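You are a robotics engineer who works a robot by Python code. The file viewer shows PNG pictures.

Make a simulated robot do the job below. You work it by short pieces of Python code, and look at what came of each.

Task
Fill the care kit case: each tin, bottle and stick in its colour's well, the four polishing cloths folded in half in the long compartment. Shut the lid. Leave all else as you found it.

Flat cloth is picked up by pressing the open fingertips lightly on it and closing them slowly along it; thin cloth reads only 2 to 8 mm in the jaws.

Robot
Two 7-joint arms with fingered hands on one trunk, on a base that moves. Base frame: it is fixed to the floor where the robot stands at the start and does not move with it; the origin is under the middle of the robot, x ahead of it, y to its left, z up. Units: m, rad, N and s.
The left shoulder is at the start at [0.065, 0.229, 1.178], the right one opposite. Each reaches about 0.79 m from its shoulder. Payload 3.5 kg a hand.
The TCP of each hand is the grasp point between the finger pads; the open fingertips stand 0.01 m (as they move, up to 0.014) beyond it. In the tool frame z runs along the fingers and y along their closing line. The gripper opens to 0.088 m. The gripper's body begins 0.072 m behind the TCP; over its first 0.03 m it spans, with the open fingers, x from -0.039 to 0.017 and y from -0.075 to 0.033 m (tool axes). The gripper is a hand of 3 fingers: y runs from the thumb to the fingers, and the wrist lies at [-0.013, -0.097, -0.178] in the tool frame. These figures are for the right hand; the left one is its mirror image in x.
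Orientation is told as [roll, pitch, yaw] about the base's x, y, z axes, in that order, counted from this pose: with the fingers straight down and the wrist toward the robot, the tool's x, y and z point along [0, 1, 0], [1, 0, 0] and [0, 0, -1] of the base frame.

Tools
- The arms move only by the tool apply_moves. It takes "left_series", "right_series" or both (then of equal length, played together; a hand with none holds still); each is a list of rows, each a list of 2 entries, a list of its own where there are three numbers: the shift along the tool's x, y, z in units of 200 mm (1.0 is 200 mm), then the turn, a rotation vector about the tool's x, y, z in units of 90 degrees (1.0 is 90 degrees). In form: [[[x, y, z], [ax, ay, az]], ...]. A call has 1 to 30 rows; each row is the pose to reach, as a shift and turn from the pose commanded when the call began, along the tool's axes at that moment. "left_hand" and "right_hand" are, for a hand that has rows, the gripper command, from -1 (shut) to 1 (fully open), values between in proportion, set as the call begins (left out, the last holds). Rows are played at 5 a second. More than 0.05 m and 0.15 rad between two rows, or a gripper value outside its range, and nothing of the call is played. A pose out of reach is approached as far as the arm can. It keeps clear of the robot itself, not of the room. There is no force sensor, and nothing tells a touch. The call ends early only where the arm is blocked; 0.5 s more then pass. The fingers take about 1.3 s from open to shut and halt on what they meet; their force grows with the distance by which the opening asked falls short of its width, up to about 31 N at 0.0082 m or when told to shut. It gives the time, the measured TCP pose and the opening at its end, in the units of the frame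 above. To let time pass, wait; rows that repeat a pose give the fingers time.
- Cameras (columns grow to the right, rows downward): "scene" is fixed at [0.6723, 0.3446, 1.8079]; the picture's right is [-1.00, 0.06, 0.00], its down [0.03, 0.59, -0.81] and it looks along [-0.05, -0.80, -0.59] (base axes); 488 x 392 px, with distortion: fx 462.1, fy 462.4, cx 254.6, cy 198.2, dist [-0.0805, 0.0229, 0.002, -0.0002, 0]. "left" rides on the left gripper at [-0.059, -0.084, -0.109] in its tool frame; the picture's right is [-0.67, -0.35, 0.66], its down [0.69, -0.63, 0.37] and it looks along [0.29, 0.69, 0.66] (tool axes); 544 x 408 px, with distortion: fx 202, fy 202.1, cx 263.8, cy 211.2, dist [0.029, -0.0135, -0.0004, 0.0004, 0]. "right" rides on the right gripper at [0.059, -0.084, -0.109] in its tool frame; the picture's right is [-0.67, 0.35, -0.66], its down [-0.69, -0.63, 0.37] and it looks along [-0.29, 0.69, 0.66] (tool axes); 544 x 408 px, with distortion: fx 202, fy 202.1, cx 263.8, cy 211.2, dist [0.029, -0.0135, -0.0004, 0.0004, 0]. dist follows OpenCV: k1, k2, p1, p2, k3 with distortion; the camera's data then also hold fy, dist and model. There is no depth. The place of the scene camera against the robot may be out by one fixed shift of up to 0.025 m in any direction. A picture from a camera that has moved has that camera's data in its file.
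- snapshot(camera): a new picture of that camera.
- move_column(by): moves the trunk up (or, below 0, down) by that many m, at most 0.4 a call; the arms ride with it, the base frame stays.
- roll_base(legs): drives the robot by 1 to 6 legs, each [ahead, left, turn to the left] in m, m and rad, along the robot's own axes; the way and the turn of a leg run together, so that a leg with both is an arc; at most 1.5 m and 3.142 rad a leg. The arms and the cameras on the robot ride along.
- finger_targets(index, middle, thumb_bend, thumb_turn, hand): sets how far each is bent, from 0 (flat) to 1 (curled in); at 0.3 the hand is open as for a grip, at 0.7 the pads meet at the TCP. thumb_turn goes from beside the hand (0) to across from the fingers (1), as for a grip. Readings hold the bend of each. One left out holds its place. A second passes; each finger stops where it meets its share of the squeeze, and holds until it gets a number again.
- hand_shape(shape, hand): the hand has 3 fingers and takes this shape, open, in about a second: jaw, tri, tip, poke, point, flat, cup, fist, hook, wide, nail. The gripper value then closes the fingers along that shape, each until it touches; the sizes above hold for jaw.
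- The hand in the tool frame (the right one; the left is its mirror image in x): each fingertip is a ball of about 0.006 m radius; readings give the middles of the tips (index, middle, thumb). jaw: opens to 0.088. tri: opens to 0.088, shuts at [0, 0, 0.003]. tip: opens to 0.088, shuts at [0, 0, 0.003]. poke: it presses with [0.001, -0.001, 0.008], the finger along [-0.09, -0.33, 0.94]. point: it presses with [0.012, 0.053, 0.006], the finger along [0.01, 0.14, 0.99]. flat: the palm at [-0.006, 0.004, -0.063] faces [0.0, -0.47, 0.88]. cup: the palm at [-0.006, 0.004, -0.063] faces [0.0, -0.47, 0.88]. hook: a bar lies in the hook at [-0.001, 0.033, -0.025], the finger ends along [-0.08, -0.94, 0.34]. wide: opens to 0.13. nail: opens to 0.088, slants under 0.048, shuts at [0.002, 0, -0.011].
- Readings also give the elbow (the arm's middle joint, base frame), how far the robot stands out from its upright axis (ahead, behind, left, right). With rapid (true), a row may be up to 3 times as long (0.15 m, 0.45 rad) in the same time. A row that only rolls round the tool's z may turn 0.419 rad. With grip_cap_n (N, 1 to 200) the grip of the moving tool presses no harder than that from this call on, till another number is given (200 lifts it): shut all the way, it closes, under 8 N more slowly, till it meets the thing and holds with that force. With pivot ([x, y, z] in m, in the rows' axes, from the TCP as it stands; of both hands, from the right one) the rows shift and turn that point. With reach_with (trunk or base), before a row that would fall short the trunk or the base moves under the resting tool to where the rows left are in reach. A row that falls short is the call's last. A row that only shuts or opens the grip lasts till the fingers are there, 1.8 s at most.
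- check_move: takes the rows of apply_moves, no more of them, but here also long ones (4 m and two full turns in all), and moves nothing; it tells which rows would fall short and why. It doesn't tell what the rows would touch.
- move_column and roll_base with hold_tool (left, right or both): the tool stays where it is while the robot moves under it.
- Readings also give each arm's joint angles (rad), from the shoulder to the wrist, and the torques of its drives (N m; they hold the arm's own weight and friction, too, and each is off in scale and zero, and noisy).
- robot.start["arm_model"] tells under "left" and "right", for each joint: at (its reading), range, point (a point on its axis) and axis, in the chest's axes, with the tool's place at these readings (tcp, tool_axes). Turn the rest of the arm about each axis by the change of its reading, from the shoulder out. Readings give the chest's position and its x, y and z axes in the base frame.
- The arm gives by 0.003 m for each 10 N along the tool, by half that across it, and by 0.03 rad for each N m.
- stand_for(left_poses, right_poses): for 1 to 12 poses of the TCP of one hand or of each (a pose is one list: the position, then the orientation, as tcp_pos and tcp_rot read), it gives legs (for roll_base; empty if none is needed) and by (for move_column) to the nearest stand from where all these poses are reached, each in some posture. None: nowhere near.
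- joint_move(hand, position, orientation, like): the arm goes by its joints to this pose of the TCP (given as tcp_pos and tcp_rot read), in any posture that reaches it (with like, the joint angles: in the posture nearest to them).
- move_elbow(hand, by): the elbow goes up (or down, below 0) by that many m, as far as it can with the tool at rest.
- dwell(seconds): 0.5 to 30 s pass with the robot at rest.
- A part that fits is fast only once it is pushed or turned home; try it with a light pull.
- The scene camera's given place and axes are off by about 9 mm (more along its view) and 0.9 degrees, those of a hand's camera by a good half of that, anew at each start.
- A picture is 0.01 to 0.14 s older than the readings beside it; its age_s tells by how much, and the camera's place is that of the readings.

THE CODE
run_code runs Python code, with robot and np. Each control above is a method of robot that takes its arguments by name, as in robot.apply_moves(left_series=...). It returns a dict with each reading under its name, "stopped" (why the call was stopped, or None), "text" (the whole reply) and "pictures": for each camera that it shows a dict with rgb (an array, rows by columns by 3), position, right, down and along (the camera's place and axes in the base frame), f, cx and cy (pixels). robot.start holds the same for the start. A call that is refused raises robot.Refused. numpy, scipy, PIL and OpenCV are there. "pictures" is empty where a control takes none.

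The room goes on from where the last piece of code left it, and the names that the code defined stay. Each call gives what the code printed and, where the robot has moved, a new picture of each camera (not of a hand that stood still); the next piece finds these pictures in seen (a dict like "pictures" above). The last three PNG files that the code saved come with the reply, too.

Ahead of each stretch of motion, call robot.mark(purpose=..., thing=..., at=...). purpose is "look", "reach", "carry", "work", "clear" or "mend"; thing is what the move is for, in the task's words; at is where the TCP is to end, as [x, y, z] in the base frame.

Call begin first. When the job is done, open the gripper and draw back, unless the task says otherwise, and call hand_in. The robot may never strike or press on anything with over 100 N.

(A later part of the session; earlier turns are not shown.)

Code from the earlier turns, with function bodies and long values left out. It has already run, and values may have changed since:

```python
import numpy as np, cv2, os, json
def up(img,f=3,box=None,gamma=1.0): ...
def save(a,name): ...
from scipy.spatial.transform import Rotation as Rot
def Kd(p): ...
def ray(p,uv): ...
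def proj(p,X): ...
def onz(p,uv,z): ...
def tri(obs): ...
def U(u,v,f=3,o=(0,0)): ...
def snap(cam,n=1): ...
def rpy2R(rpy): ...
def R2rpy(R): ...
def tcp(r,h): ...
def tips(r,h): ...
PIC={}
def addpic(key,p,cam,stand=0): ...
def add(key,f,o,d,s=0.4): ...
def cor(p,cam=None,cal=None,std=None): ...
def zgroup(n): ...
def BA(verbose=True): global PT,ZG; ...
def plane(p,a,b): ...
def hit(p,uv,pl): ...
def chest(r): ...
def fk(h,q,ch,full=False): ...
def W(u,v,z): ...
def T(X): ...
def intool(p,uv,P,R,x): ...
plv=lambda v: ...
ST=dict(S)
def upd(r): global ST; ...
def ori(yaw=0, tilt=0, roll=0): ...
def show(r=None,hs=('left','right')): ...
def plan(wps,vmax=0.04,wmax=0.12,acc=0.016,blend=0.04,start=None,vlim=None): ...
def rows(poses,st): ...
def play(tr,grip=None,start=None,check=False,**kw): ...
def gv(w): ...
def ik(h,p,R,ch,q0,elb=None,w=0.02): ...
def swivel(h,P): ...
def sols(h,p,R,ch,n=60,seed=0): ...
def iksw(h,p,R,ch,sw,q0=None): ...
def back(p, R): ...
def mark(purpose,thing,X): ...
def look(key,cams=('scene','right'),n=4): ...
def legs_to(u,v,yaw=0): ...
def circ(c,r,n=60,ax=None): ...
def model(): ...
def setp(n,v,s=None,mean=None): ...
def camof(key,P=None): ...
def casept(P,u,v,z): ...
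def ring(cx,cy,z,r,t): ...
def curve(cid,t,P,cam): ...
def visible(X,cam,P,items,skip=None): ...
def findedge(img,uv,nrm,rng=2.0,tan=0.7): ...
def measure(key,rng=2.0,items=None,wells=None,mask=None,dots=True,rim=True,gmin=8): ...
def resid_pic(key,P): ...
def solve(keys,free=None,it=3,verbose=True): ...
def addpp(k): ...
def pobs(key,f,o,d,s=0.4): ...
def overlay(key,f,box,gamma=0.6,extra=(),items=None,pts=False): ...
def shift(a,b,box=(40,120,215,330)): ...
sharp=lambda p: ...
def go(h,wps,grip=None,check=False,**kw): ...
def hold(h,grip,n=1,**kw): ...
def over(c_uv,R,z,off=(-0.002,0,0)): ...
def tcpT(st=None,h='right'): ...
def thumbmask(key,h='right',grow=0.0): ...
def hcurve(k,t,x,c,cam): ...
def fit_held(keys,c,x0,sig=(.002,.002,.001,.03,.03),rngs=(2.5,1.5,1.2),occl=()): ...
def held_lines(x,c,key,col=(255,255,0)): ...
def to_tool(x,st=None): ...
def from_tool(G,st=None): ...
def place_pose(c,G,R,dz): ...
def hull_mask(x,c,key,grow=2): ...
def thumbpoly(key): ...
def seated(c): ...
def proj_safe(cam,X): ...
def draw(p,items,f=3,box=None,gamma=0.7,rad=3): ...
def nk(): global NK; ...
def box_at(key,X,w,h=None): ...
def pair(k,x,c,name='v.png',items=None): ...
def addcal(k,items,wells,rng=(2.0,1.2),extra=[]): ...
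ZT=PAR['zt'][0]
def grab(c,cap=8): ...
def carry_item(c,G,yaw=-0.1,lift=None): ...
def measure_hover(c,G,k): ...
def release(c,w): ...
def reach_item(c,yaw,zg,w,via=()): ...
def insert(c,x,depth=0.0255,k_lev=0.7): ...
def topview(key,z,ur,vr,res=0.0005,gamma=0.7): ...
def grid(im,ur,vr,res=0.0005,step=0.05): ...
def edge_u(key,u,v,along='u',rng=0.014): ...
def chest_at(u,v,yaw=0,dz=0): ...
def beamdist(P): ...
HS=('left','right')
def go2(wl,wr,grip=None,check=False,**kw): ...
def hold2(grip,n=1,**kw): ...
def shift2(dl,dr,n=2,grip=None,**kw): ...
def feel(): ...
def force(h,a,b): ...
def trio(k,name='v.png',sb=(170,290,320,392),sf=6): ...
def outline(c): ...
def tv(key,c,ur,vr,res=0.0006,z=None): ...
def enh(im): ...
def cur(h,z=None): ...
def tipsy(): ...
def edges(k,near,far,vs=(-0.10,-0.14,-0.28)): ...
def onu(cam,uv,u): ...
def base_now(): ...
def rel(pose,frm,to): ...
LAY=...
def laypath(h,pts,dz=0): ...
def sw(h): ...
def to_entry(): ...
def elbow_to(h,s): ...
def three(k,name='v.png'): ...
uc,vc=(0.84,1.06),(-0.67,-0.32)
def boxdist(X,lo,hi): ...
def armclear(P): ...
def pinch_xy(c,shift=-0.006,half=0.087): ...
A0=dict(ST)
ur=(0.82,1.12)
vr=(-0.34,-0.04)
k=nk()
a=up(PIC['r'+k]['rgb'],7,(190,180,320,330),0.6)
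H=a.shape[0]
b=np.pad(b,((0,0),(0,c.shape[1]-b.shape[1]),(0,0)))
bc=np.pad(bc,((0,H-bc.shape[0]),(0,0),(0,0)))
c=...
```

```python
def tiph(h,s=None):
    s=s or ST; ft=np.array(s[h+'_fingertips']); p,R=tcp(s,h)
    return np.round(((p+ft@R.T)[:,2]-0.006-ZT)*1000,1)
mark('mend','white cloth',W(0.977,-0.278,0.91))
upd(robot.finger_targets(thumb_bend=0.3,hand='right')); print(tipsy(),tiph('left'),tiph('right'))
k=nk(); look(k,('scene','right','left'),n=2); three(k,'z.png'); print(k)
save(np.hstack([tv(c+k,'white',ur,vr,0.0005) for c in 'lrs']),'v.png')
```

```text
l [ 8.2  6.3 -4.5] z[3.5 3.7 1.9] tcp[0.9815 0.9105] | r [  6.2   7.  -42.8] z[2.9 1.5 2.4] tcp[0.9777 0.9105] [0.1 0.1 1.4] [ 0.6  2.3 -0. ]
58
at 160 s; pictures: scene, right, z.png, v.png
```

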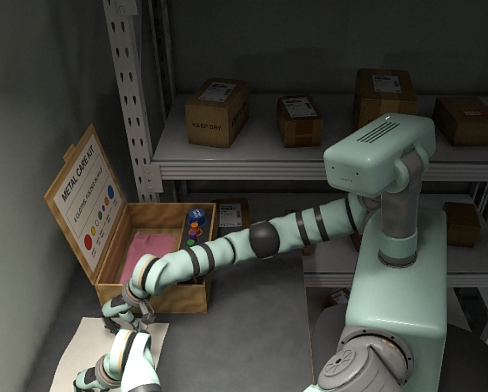

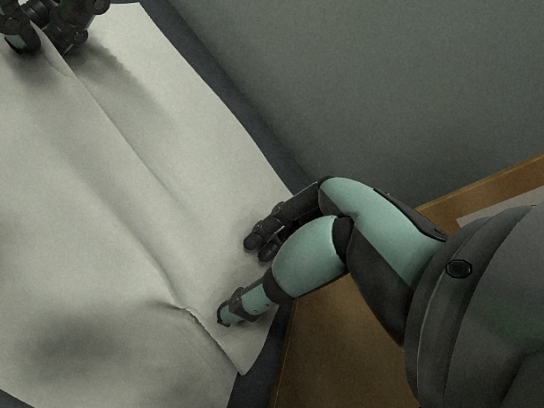

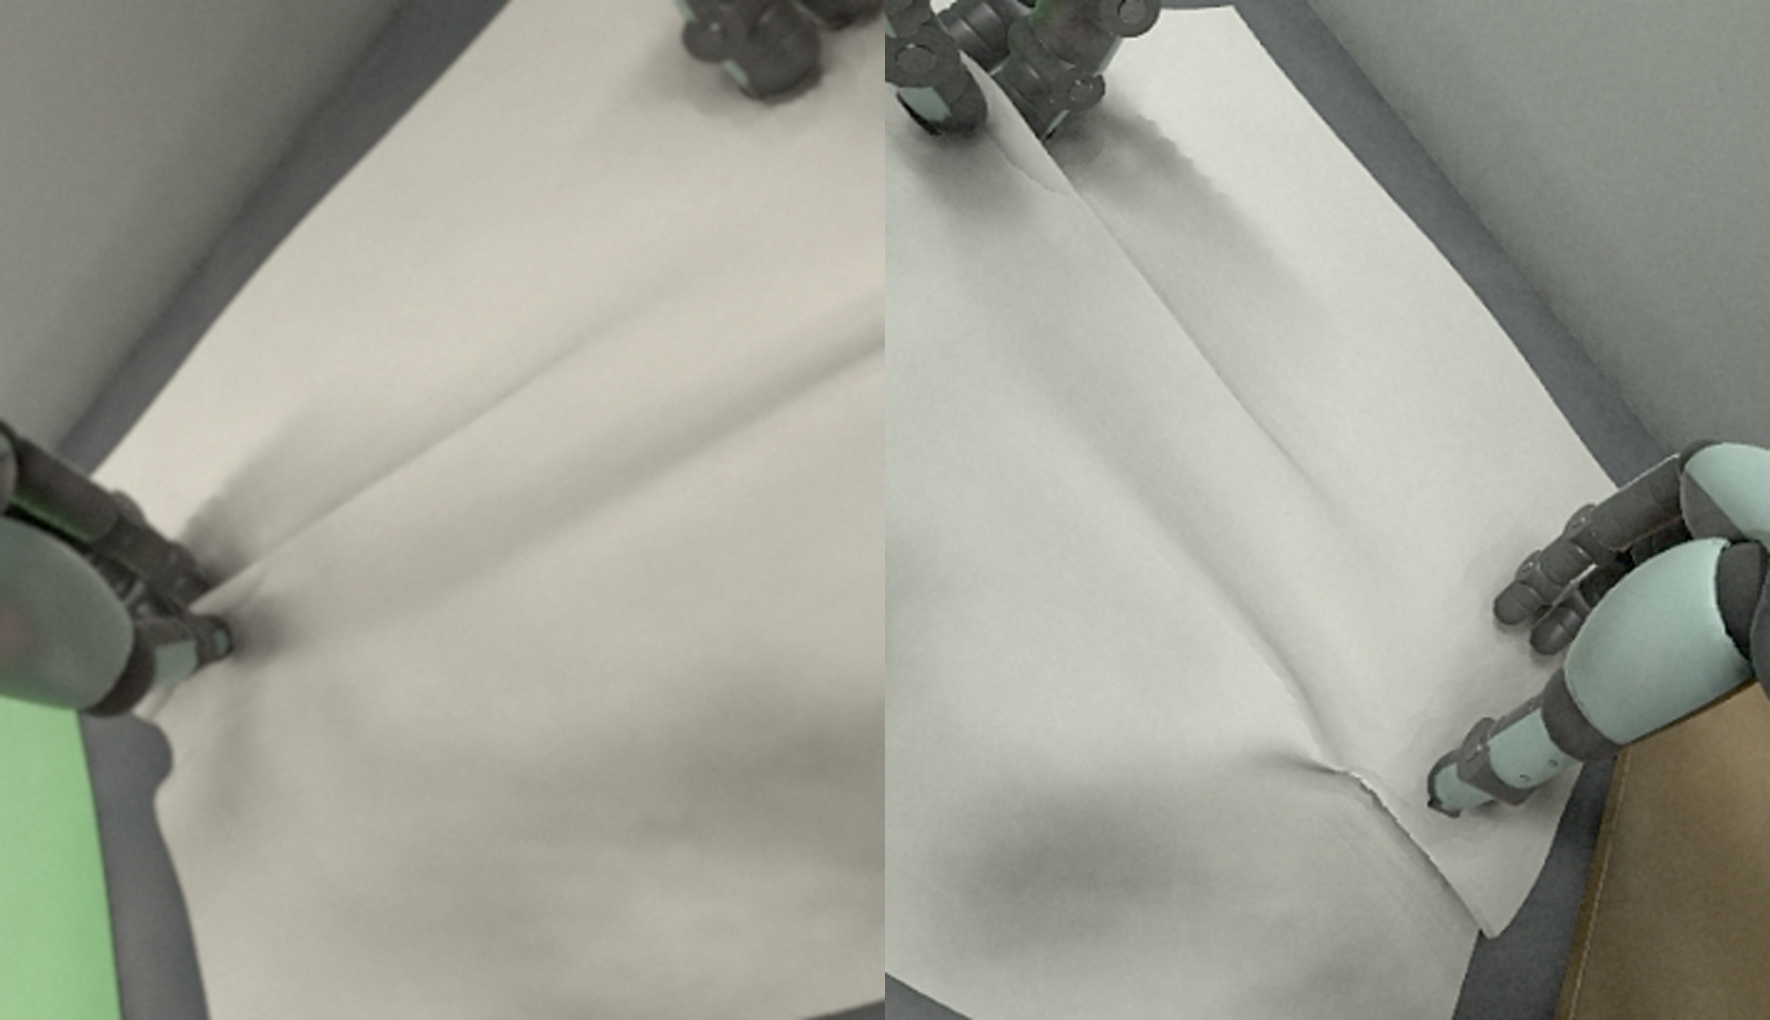

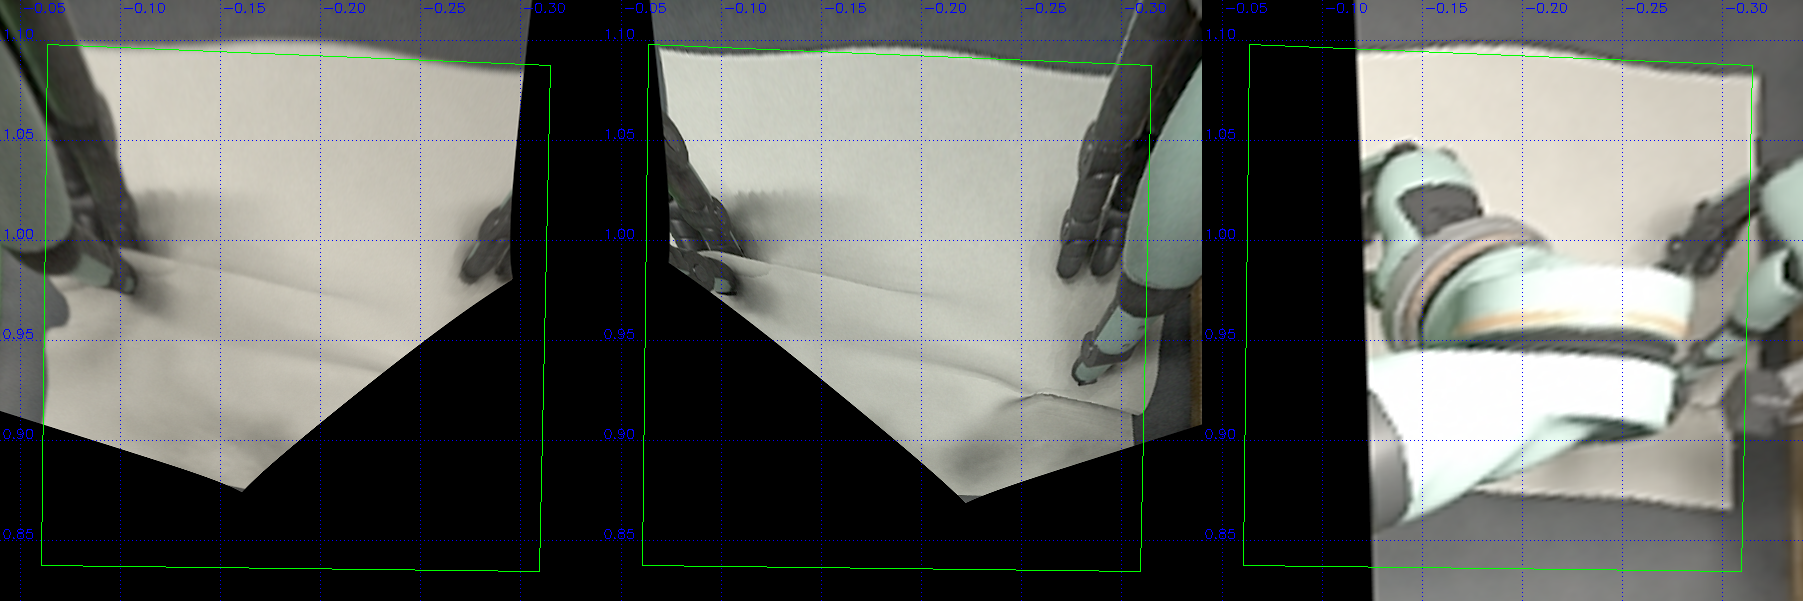

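```python
p,R=tcp(ST,'right')
R2=R@Rot.from_matrix(ori(0,0.03,-0.015).T@ori(0,0.005,-0.015)).as_matrix()
r=play({'right':[(p+[0,0,-0.0005],R@Rot.from_rotvec(0.5*Rot.from_matrix(R.T@R2).as_rotvec()).as_matrix()),(p+[0,0,-0.001],R2)]})
print(tipsy(),tiph('left'),tiph('right'),R2rpy(tcpT(h='right')[1]),force('right',A0,ST))
```

```text
l [ 8.2  7.5 -4.5] z[3.5 3.4 1.9] tcp[0.9812 0.9105] | r [  6.2   7.  -46.6] z[2.9 1.5 2. ] tcp[0.9778 0.9105] [0.1 0.5 1.4] [0.5 2.1 1.1] [-0.012  -0.009   0.0015] [2.0393 0.0322 5.7912]
at 161 s; pictures: scene, right
```

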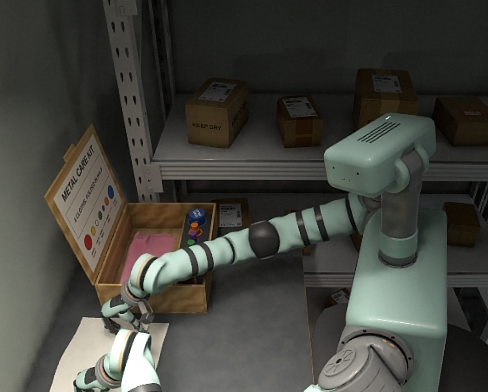

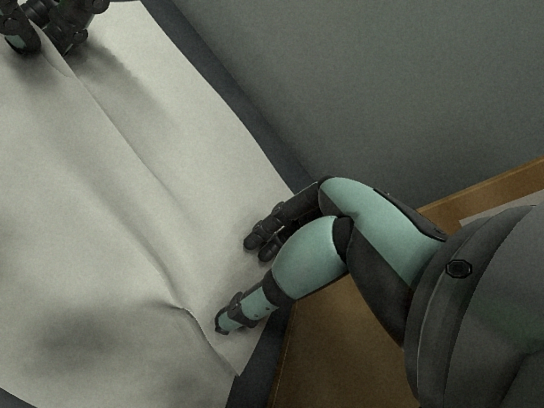

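```python
upd(robot.finger_targets(thumb_bend=0.76,hand='right')); print(tipsy(),tiph('left'),tiph('right'),ST['right_bend'])
k=nk(); look(k,('scene','right','left'),n=2); three(k,'z.png'); print(k)
save(np.hstack([tv(c+k,'white',ur,vr,0.0005) for c in 'lrs']),'v.png')
```

```text
l [ 8.2  7.5 -3.7] z[3.5 3.4 0.7] tcp[0.9808 0.9107] | r [ 7.1  7.9 -7. ] z[2.6 2.7 2.3] tcp[0.9764 0.9107] [0.3 0.7 2.8] [1.1 1.2 1.3] [0.69, 0.68, 0.68, 1.0]
59
at 162 s; pictures: scene, right, z.png, v.png
```

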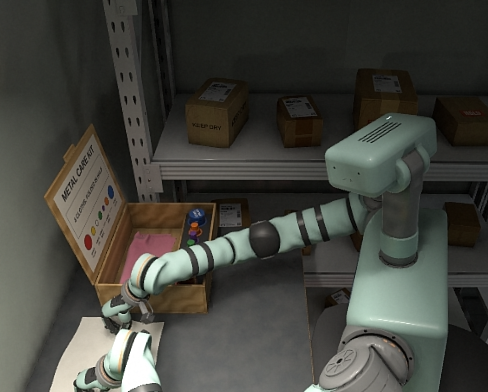

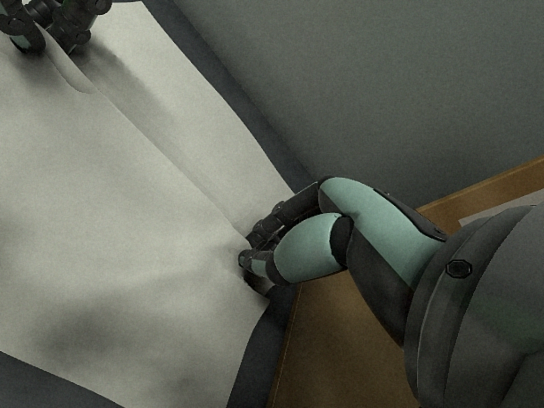

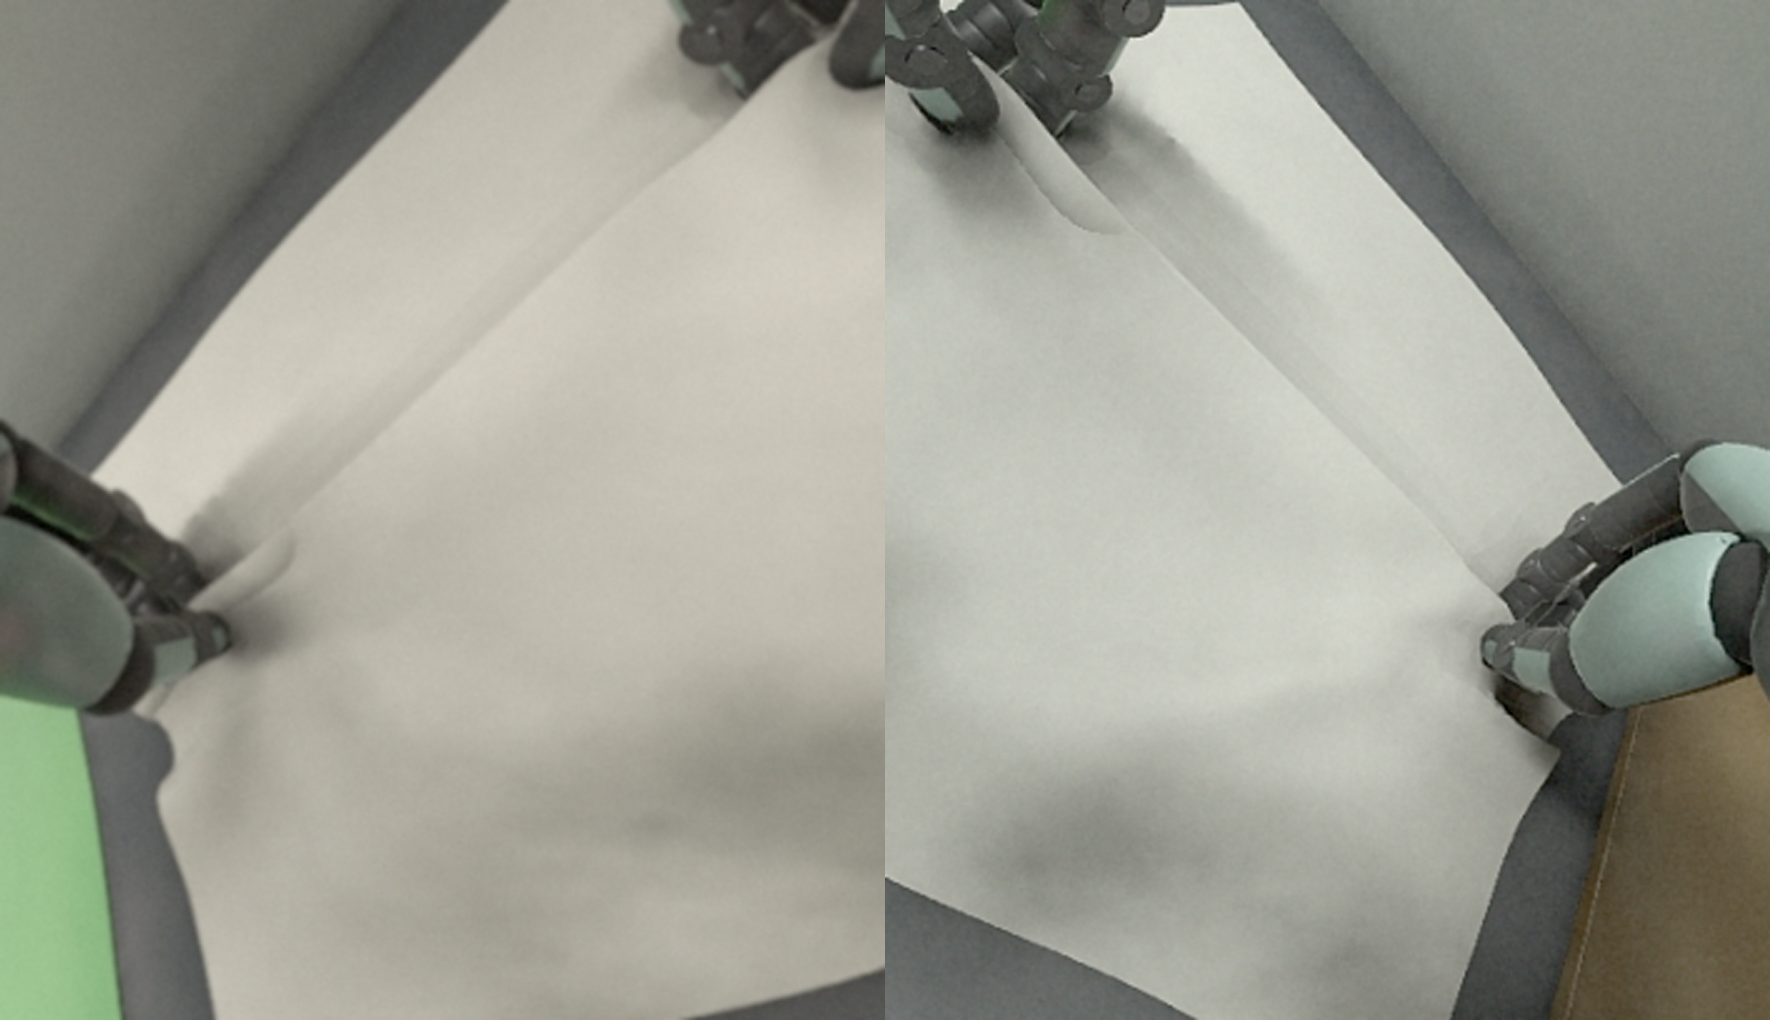

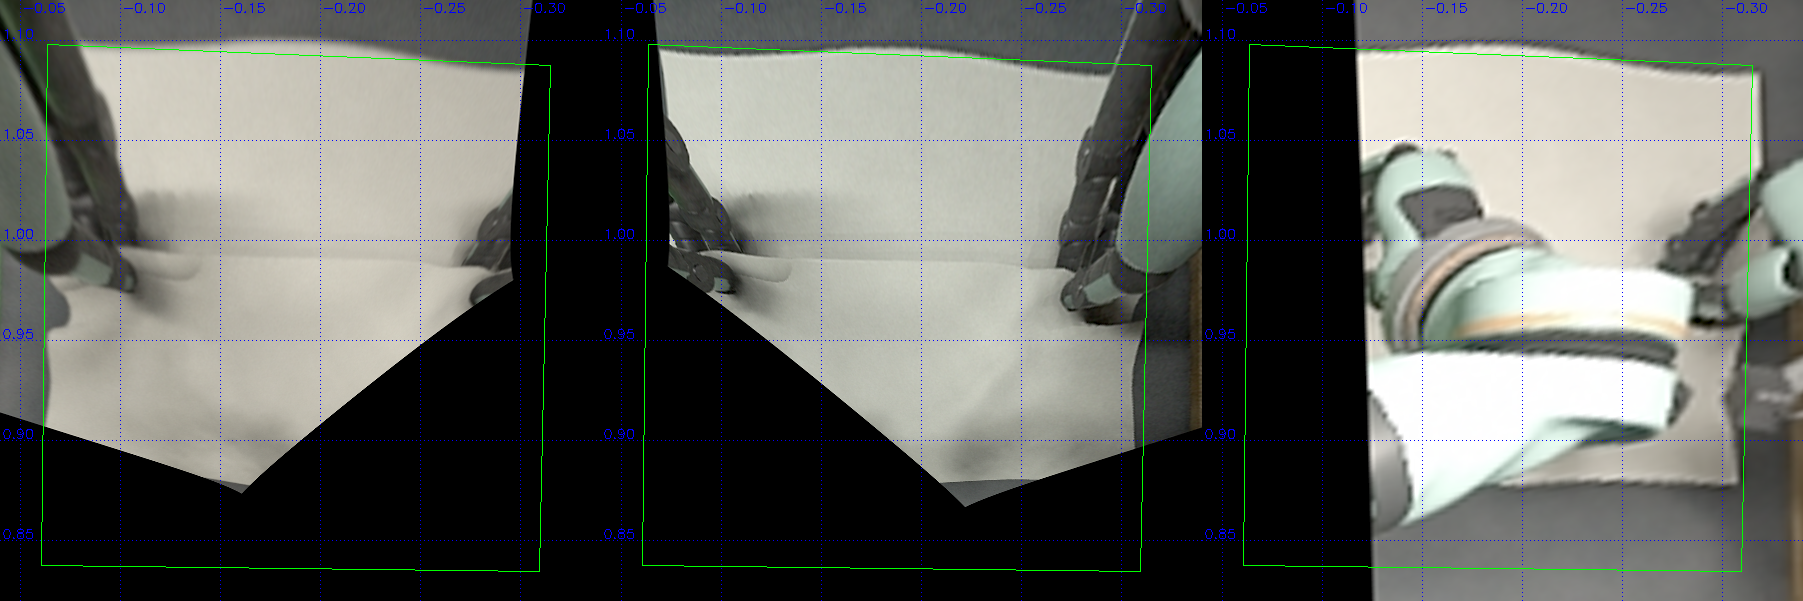

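```python
mark('carry','white cloth',W(0.96,-0.19,1.06))
RLp=ori(0,0.03,0.015); RRp=ori(0,0.03,-0.015)
wl=[((0.982,-0.1035,0.94),RLp),((0.975,-0.1025,1.06),RLp)]; wr=[((0.977,-0.2775,0.94),RRp),((0.975,-0.2785,1.06),RRp)]
r=go2(wl,wr,vlim=[0.012,0.025],acc=0.008,blend=0.01); print(tipsy(),sw('left'),sw('right'))
k=nk(); look(k,('scene','right','left'),n=2); three(k,'z.png'); print(k)
for s_ in (20,30,40,50,60):
    print(s_,[round(beamdist(iksw('right',W(*p),R,chest(ST),s_,np.array(ST['right_joint angles']))[3]),3) for p,R in laypath('right',LAY)])
```

```text
l [ 9.3  7.5 -2.1] z[3.4 3.4 0.3] tcp[0.9769 1.058 ] | r [ 9.3  7.9 -3.4] z[3.5 2.7 1.1] tcp[0.9777 1.0567] 73 47
60
20 [np.float64(0.117), np.float64(0.117), np.float64(0.117), np.float64(0.122), np.float64(0.124), np.float64(0.12), np.float64(0.12)]
30 [np.float64(0.093), np.float64(0.09), np.float64(0.091), np.float64(0.099), np.float64(0.112), np.float64(0.12), np.float64(0.12)]
40 [np.float64(0.076), np.float64(0.067), np.float64(0.062), np.float64(0.072), np.float64(0.089), np.float64(0.105), np.float64(0.117)]
50 [np.float64(0.069), np.float64(0.046), np.float64(0.04), np.float64(0.05), np.float64(0.068), np.float64(0.086), np.float64(0.1)]
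60 [np.float64(0.076), np.float64(0.032), np.float64(0.023), np.float64(0.033), np.float64(0.052), np.float64(0.072), np.float64(0.087)]
at 166 s; pictures: scene, right, left, z.png
```

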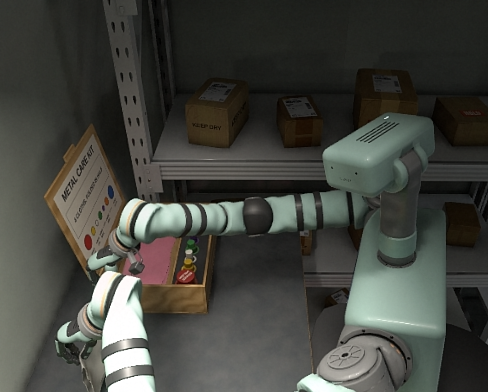

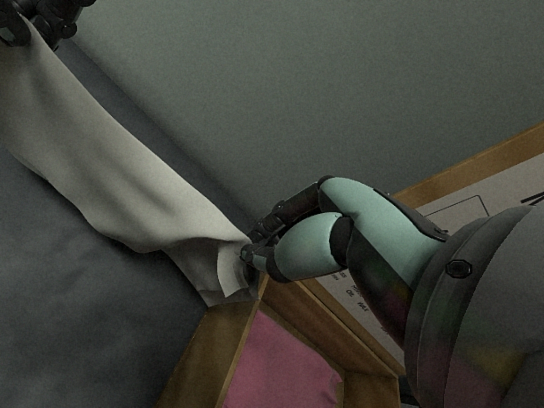

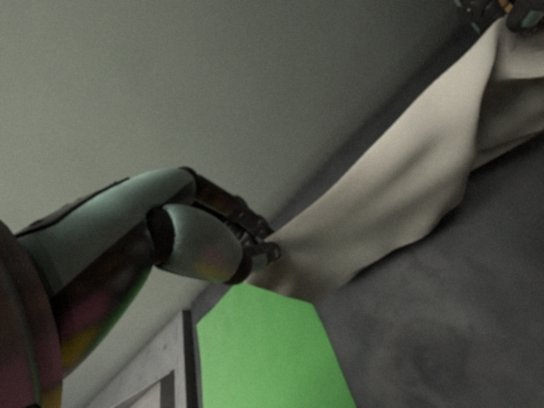

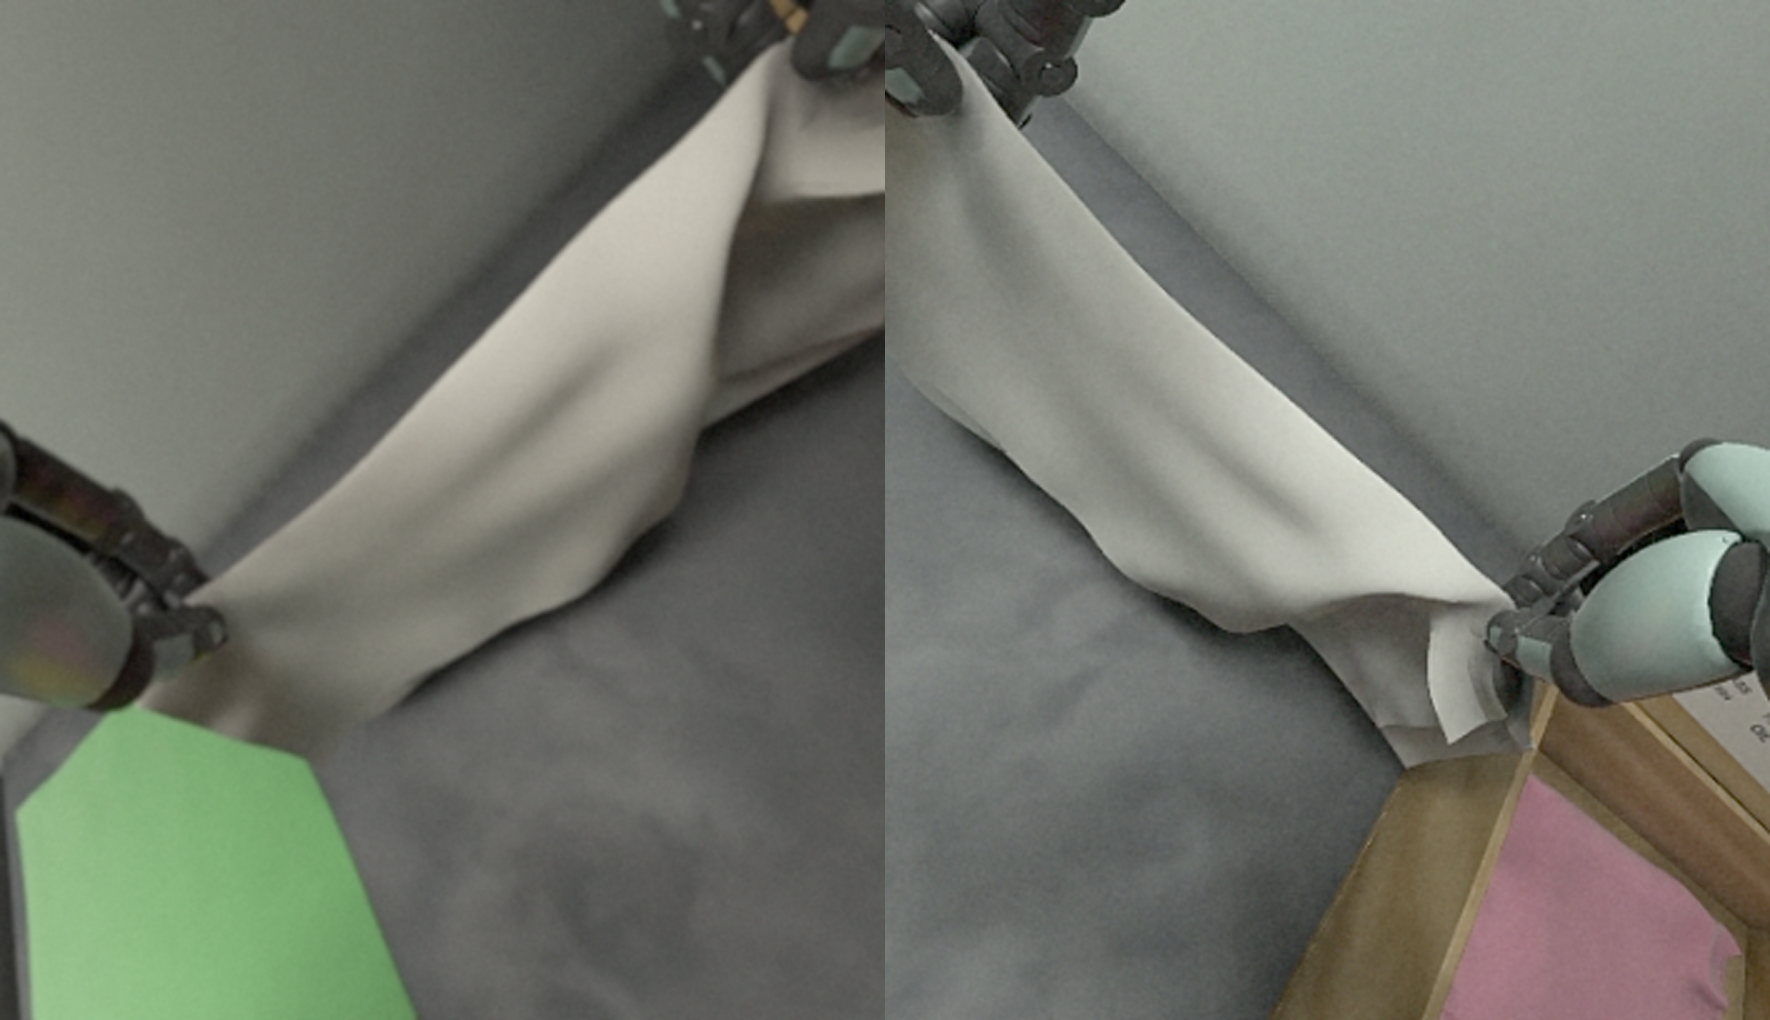

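```python
a=up(PIC['r'+k]['rgb'],7,(140,200,290,330),0.55); b=up(PIC['l'+k]['rgb'],4.5,(400,0,544,202),0.6)
H=a.shape[0]; b=np.pad(b,((0,H-b.shape[0]),(0,0),(0,0)))
save(np.hstack([a,b]),'z.png')
save(up(PIC['s'+k]['rgb'],8,(40,280,160,392),0.6),'v.png')
```

```text
at 166 s; pictures: z.png, v.png
```

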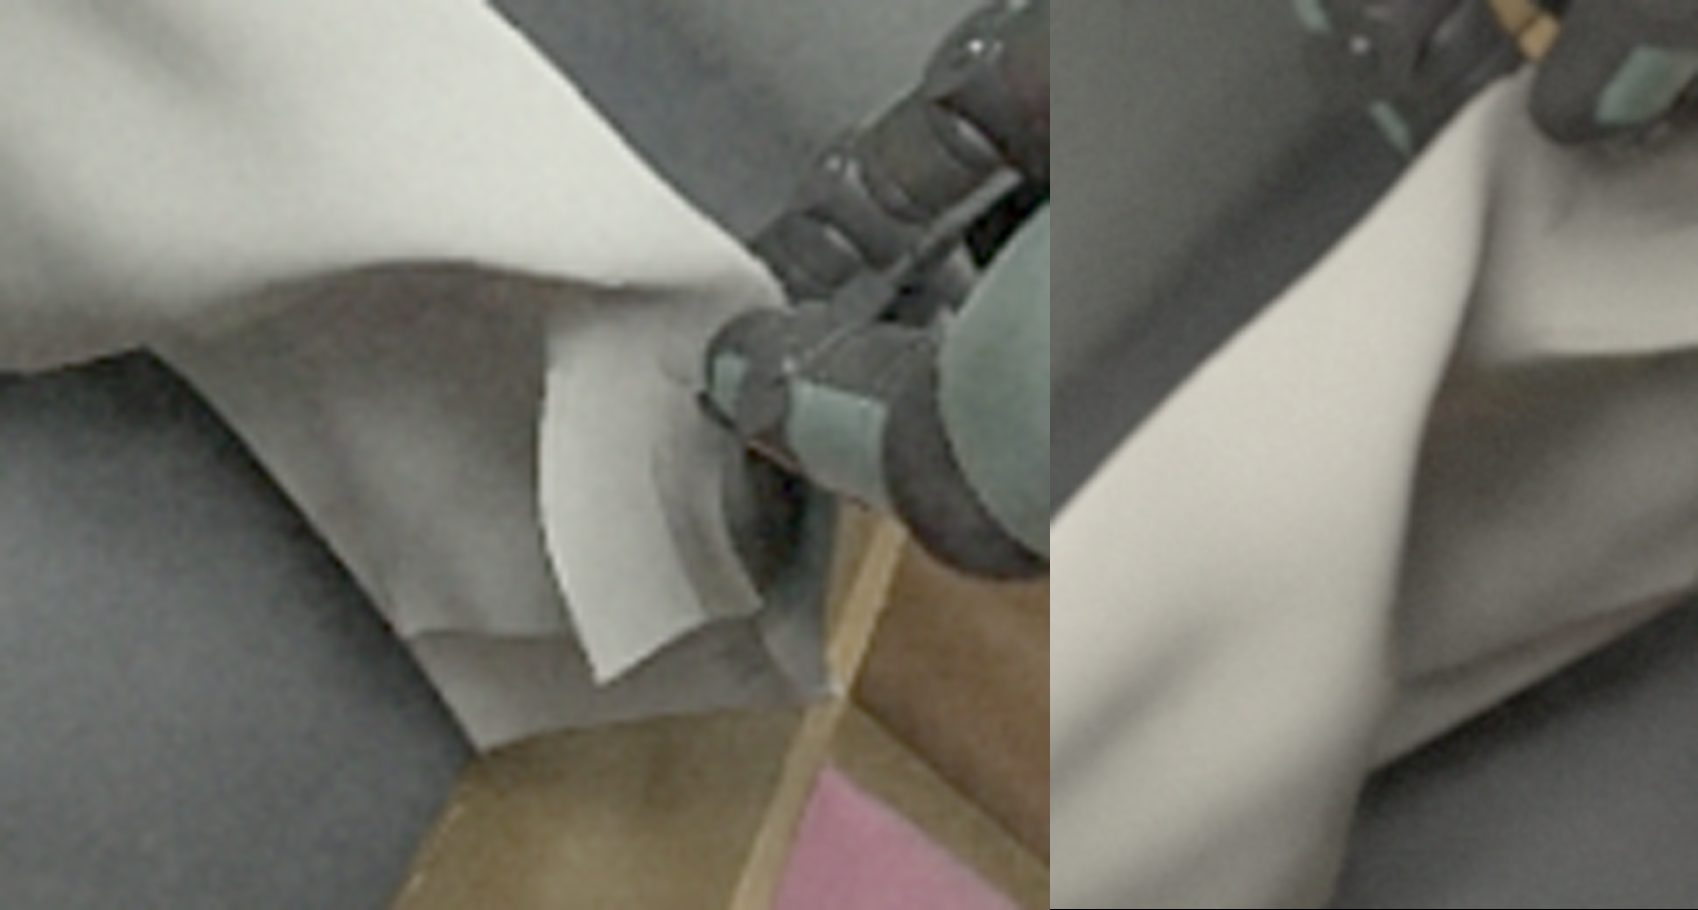

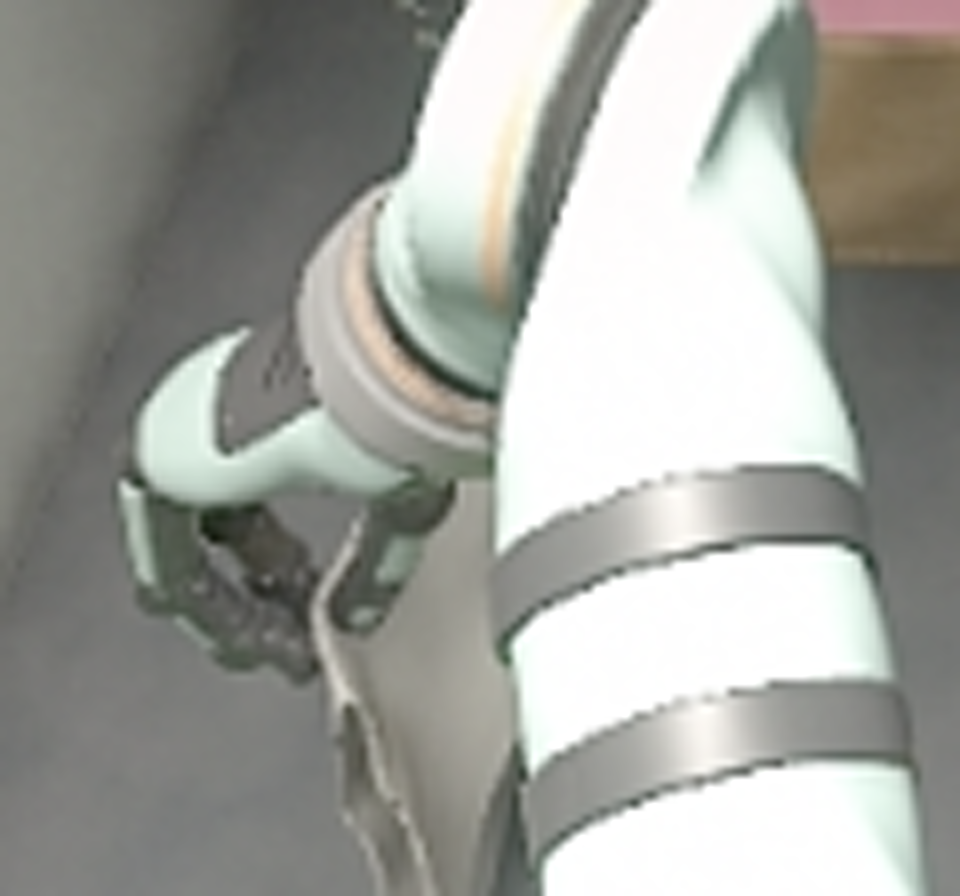

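```python
mark('carry','white cloth',W(0.893,-0.49,1.155))
el,er=[laypath(h,LAY[:1])[0] for h in HS]
wl=[((0.94,-0.105,1.16),RLp),el]; wr=[((0.94,-0.281,1.16),RRp),er]
kw=dict(vmax=0.028,acc=0.007,wmax=0.1,blend=0.03)
r=go2(wl,wr,check=True,**kw); assert 'every row' in r['text']
r=go2(wl,wr,**kw); print(tipsy(),sw('left'),sw('right'),beamdist(fk('right',ST['right_joint angles'],chest(ST),True)[2]))
k=nk(); look(k,('scene','right','left'),n=2); three(k,'z.png'); print(k)
```

```text
19 rows; every row is in reach
l [ 9.3  7.5 -2.1] z[3.4 3.4 0.3] tcp[0.8919 1.1562] | r [ 9.3  7.7 -3.4] z[3.5 3.2 1.1] tcp[0.8934 1.1555] 86 43 0.07185342457952379
61
at 171 s; pictures: scene, right, left, z.png
```

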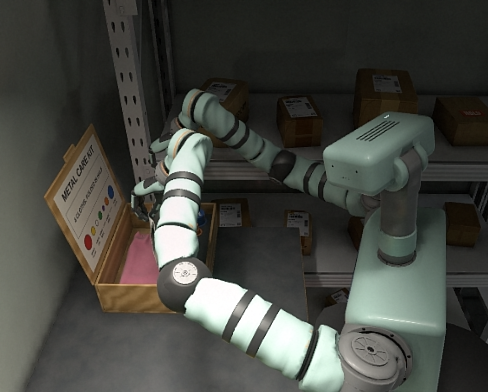

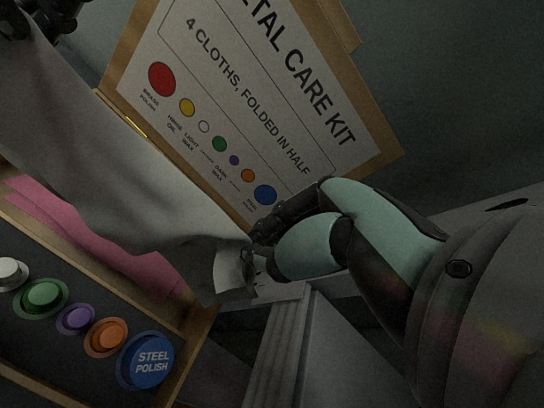

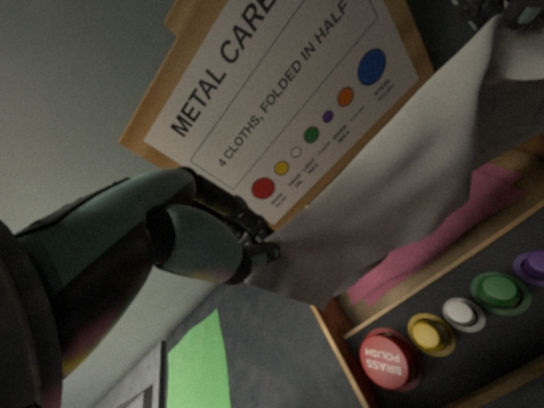

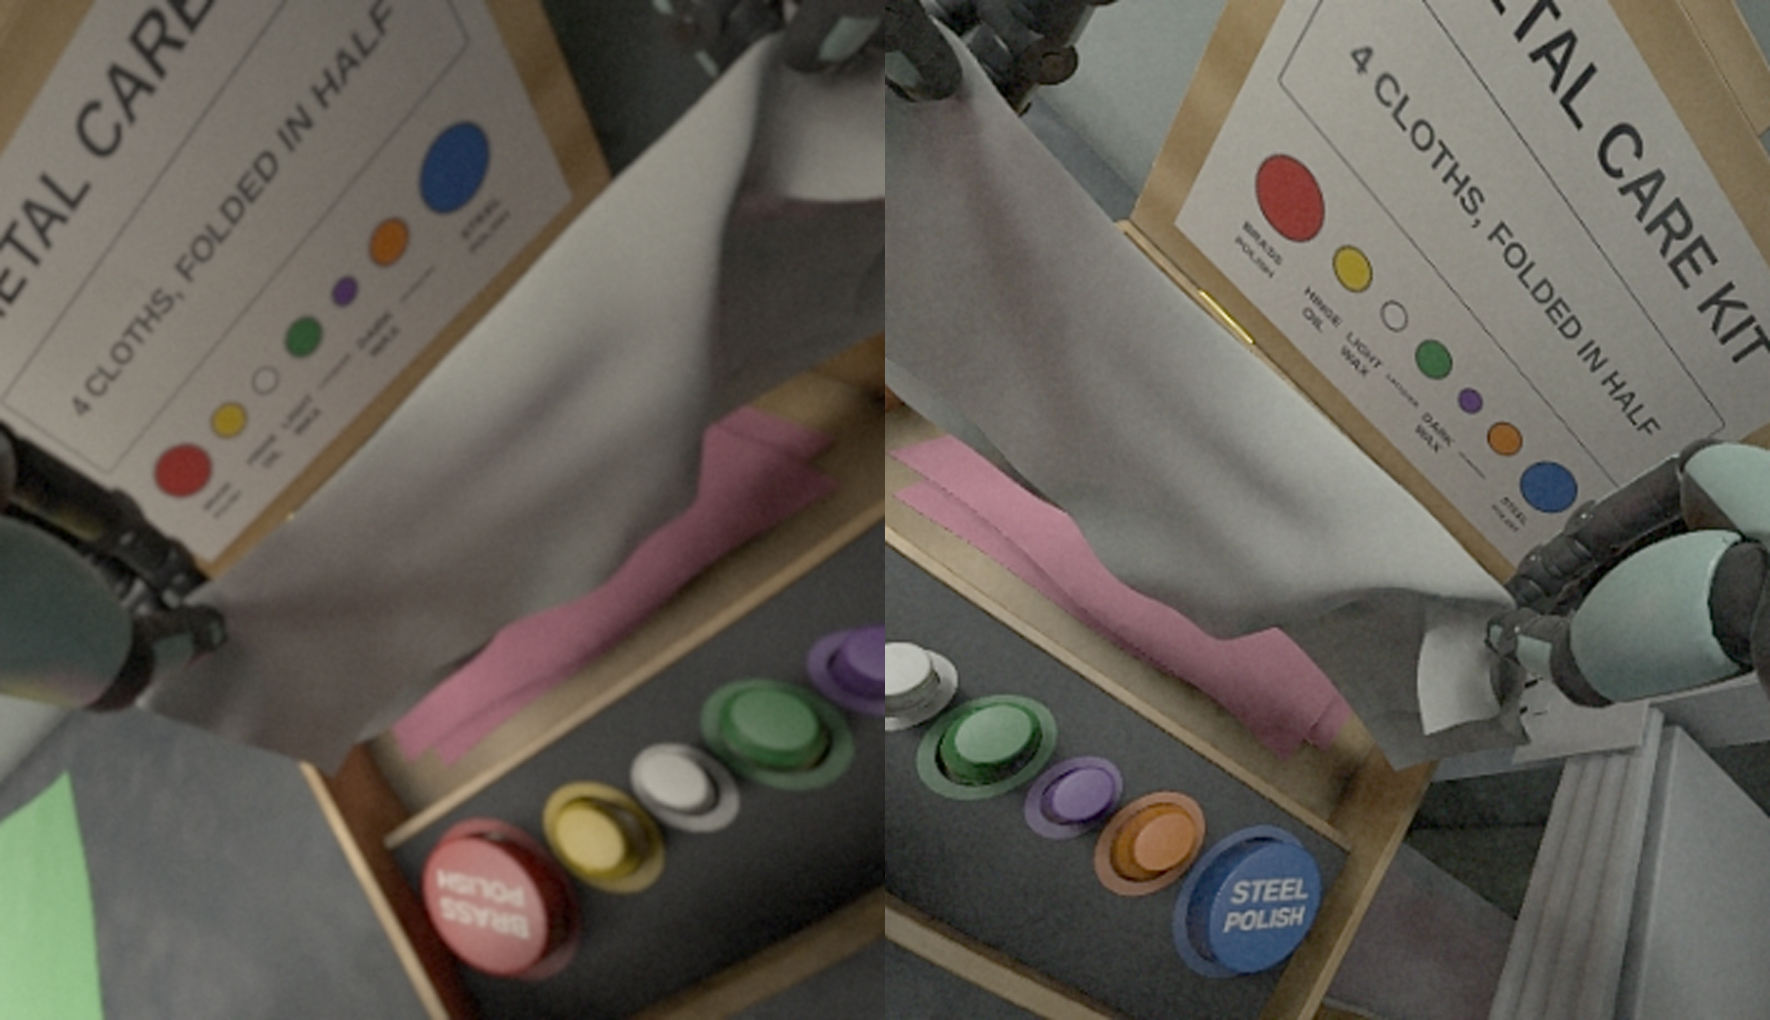

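```python
for a_,b_ in (((469,199),(131,254)),((470,172),(158,250)),((400,248),(76,207)),((440,222),(97,232))):
    try: print(tri([('l'+k,a_),('r'+k,b_)]))
    except Exception as e: print('err',e); break
elbow_to('right',22); print(beamdist(fk('right',ST['right_joint angles'],chest(ST),True)[2]),tipsy())
```

```text
err string indices must be integers, not 'str'
by -0.03126274388781214 None swivel 24 [0.559, -0.649, 1.103]
0.10646247154598876 l [ 9.3  7.5 -2.1] z[3.4 3.4 0.3] tcp[0.8926 1.1557] | r [ 9.3  7.7 -3.4] z[3.5 3.2 1.1] tcp[0.8942 1.1557]
at 172 s; pictures: scene
```

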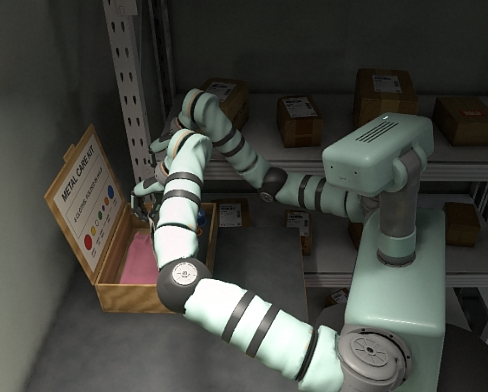

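```python
cl,cr=camof('l'+k),camof('r'+k)
for a_,b_ in (((469,199),(131,254)),((470,172),(158,250)),((445,216),(97,233)),((390,255),(76,207))):
    X,e=tri([(cl,np.array(a_)),(cr,np.array(b_))]); print(np.round(X,3),e)
```

```text
[ 0.87  -0.52   1.071] [array([-0.7, -0.5]), array([-0.5,  0.5])]
[ 0.881 -0.533  1.082] [array([-1.7, -1.1]), array([-1.2,  1.1])]
[ 0.859 -0.495  1.102] [array([1.1, 0.7]), array([ 0.9, -0.8])]
[ 0.893 -0.453  1.012] [array([-1.2, -1.2]), array([-1.6,  1. ])]
at 172 s; pictures: none, as the robot has not moved
```

```python
mark('carry','white cloth',W(0.99,-0.49,0.936))
pts=[(0.906,1.105,0.06),(0.900,1.075,0.07),(0.886,1.056,0.08),(0.885,1.040,0.08),(0.907,1.022,0.10),(0.946,0.990,0.13),(0.976,0.958,0.16),(0.990,0.934,0.17)]
kw=dict(vlim=[0.02,0.016,0.012,0.012,0.014,0.018,0.018,0.012],acc=0.008,blend=0.015)
wl,wr=laypath('left',pts,0.002),laypath('right',pts,0.002)
r=go2(wl,wr,check=True,**kw); assert 'every row' in r['text']
r=go2(wl,wr,**kw); print(tipsy(),sw('left'),sw('right'),beamdist(fk('right',ST['right_joint angles'],chest(ST),True)[2]))
k=nk(); look(k,('scene','right','left'),n=2); three(k,'z.png'); print(k)
save(np.hstack([tv(c+k,None,uc,vc,0.0006,0.914) for c in 'lr']),'v.png')
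```

```text
20 rows; every row is in reach
l [ 9.3  7.5 -1. ] z[3.4 3.4 0.2] tcp[0.9907 0.9368] | r [ 9.3  7.7 -1.7] z[3.5 3.2 0.6] tcp[0.9898 0.9366] 83 26 0.11795782469399296
62
at 179 s; pictures: scene, right, left, z.png, v.png
```

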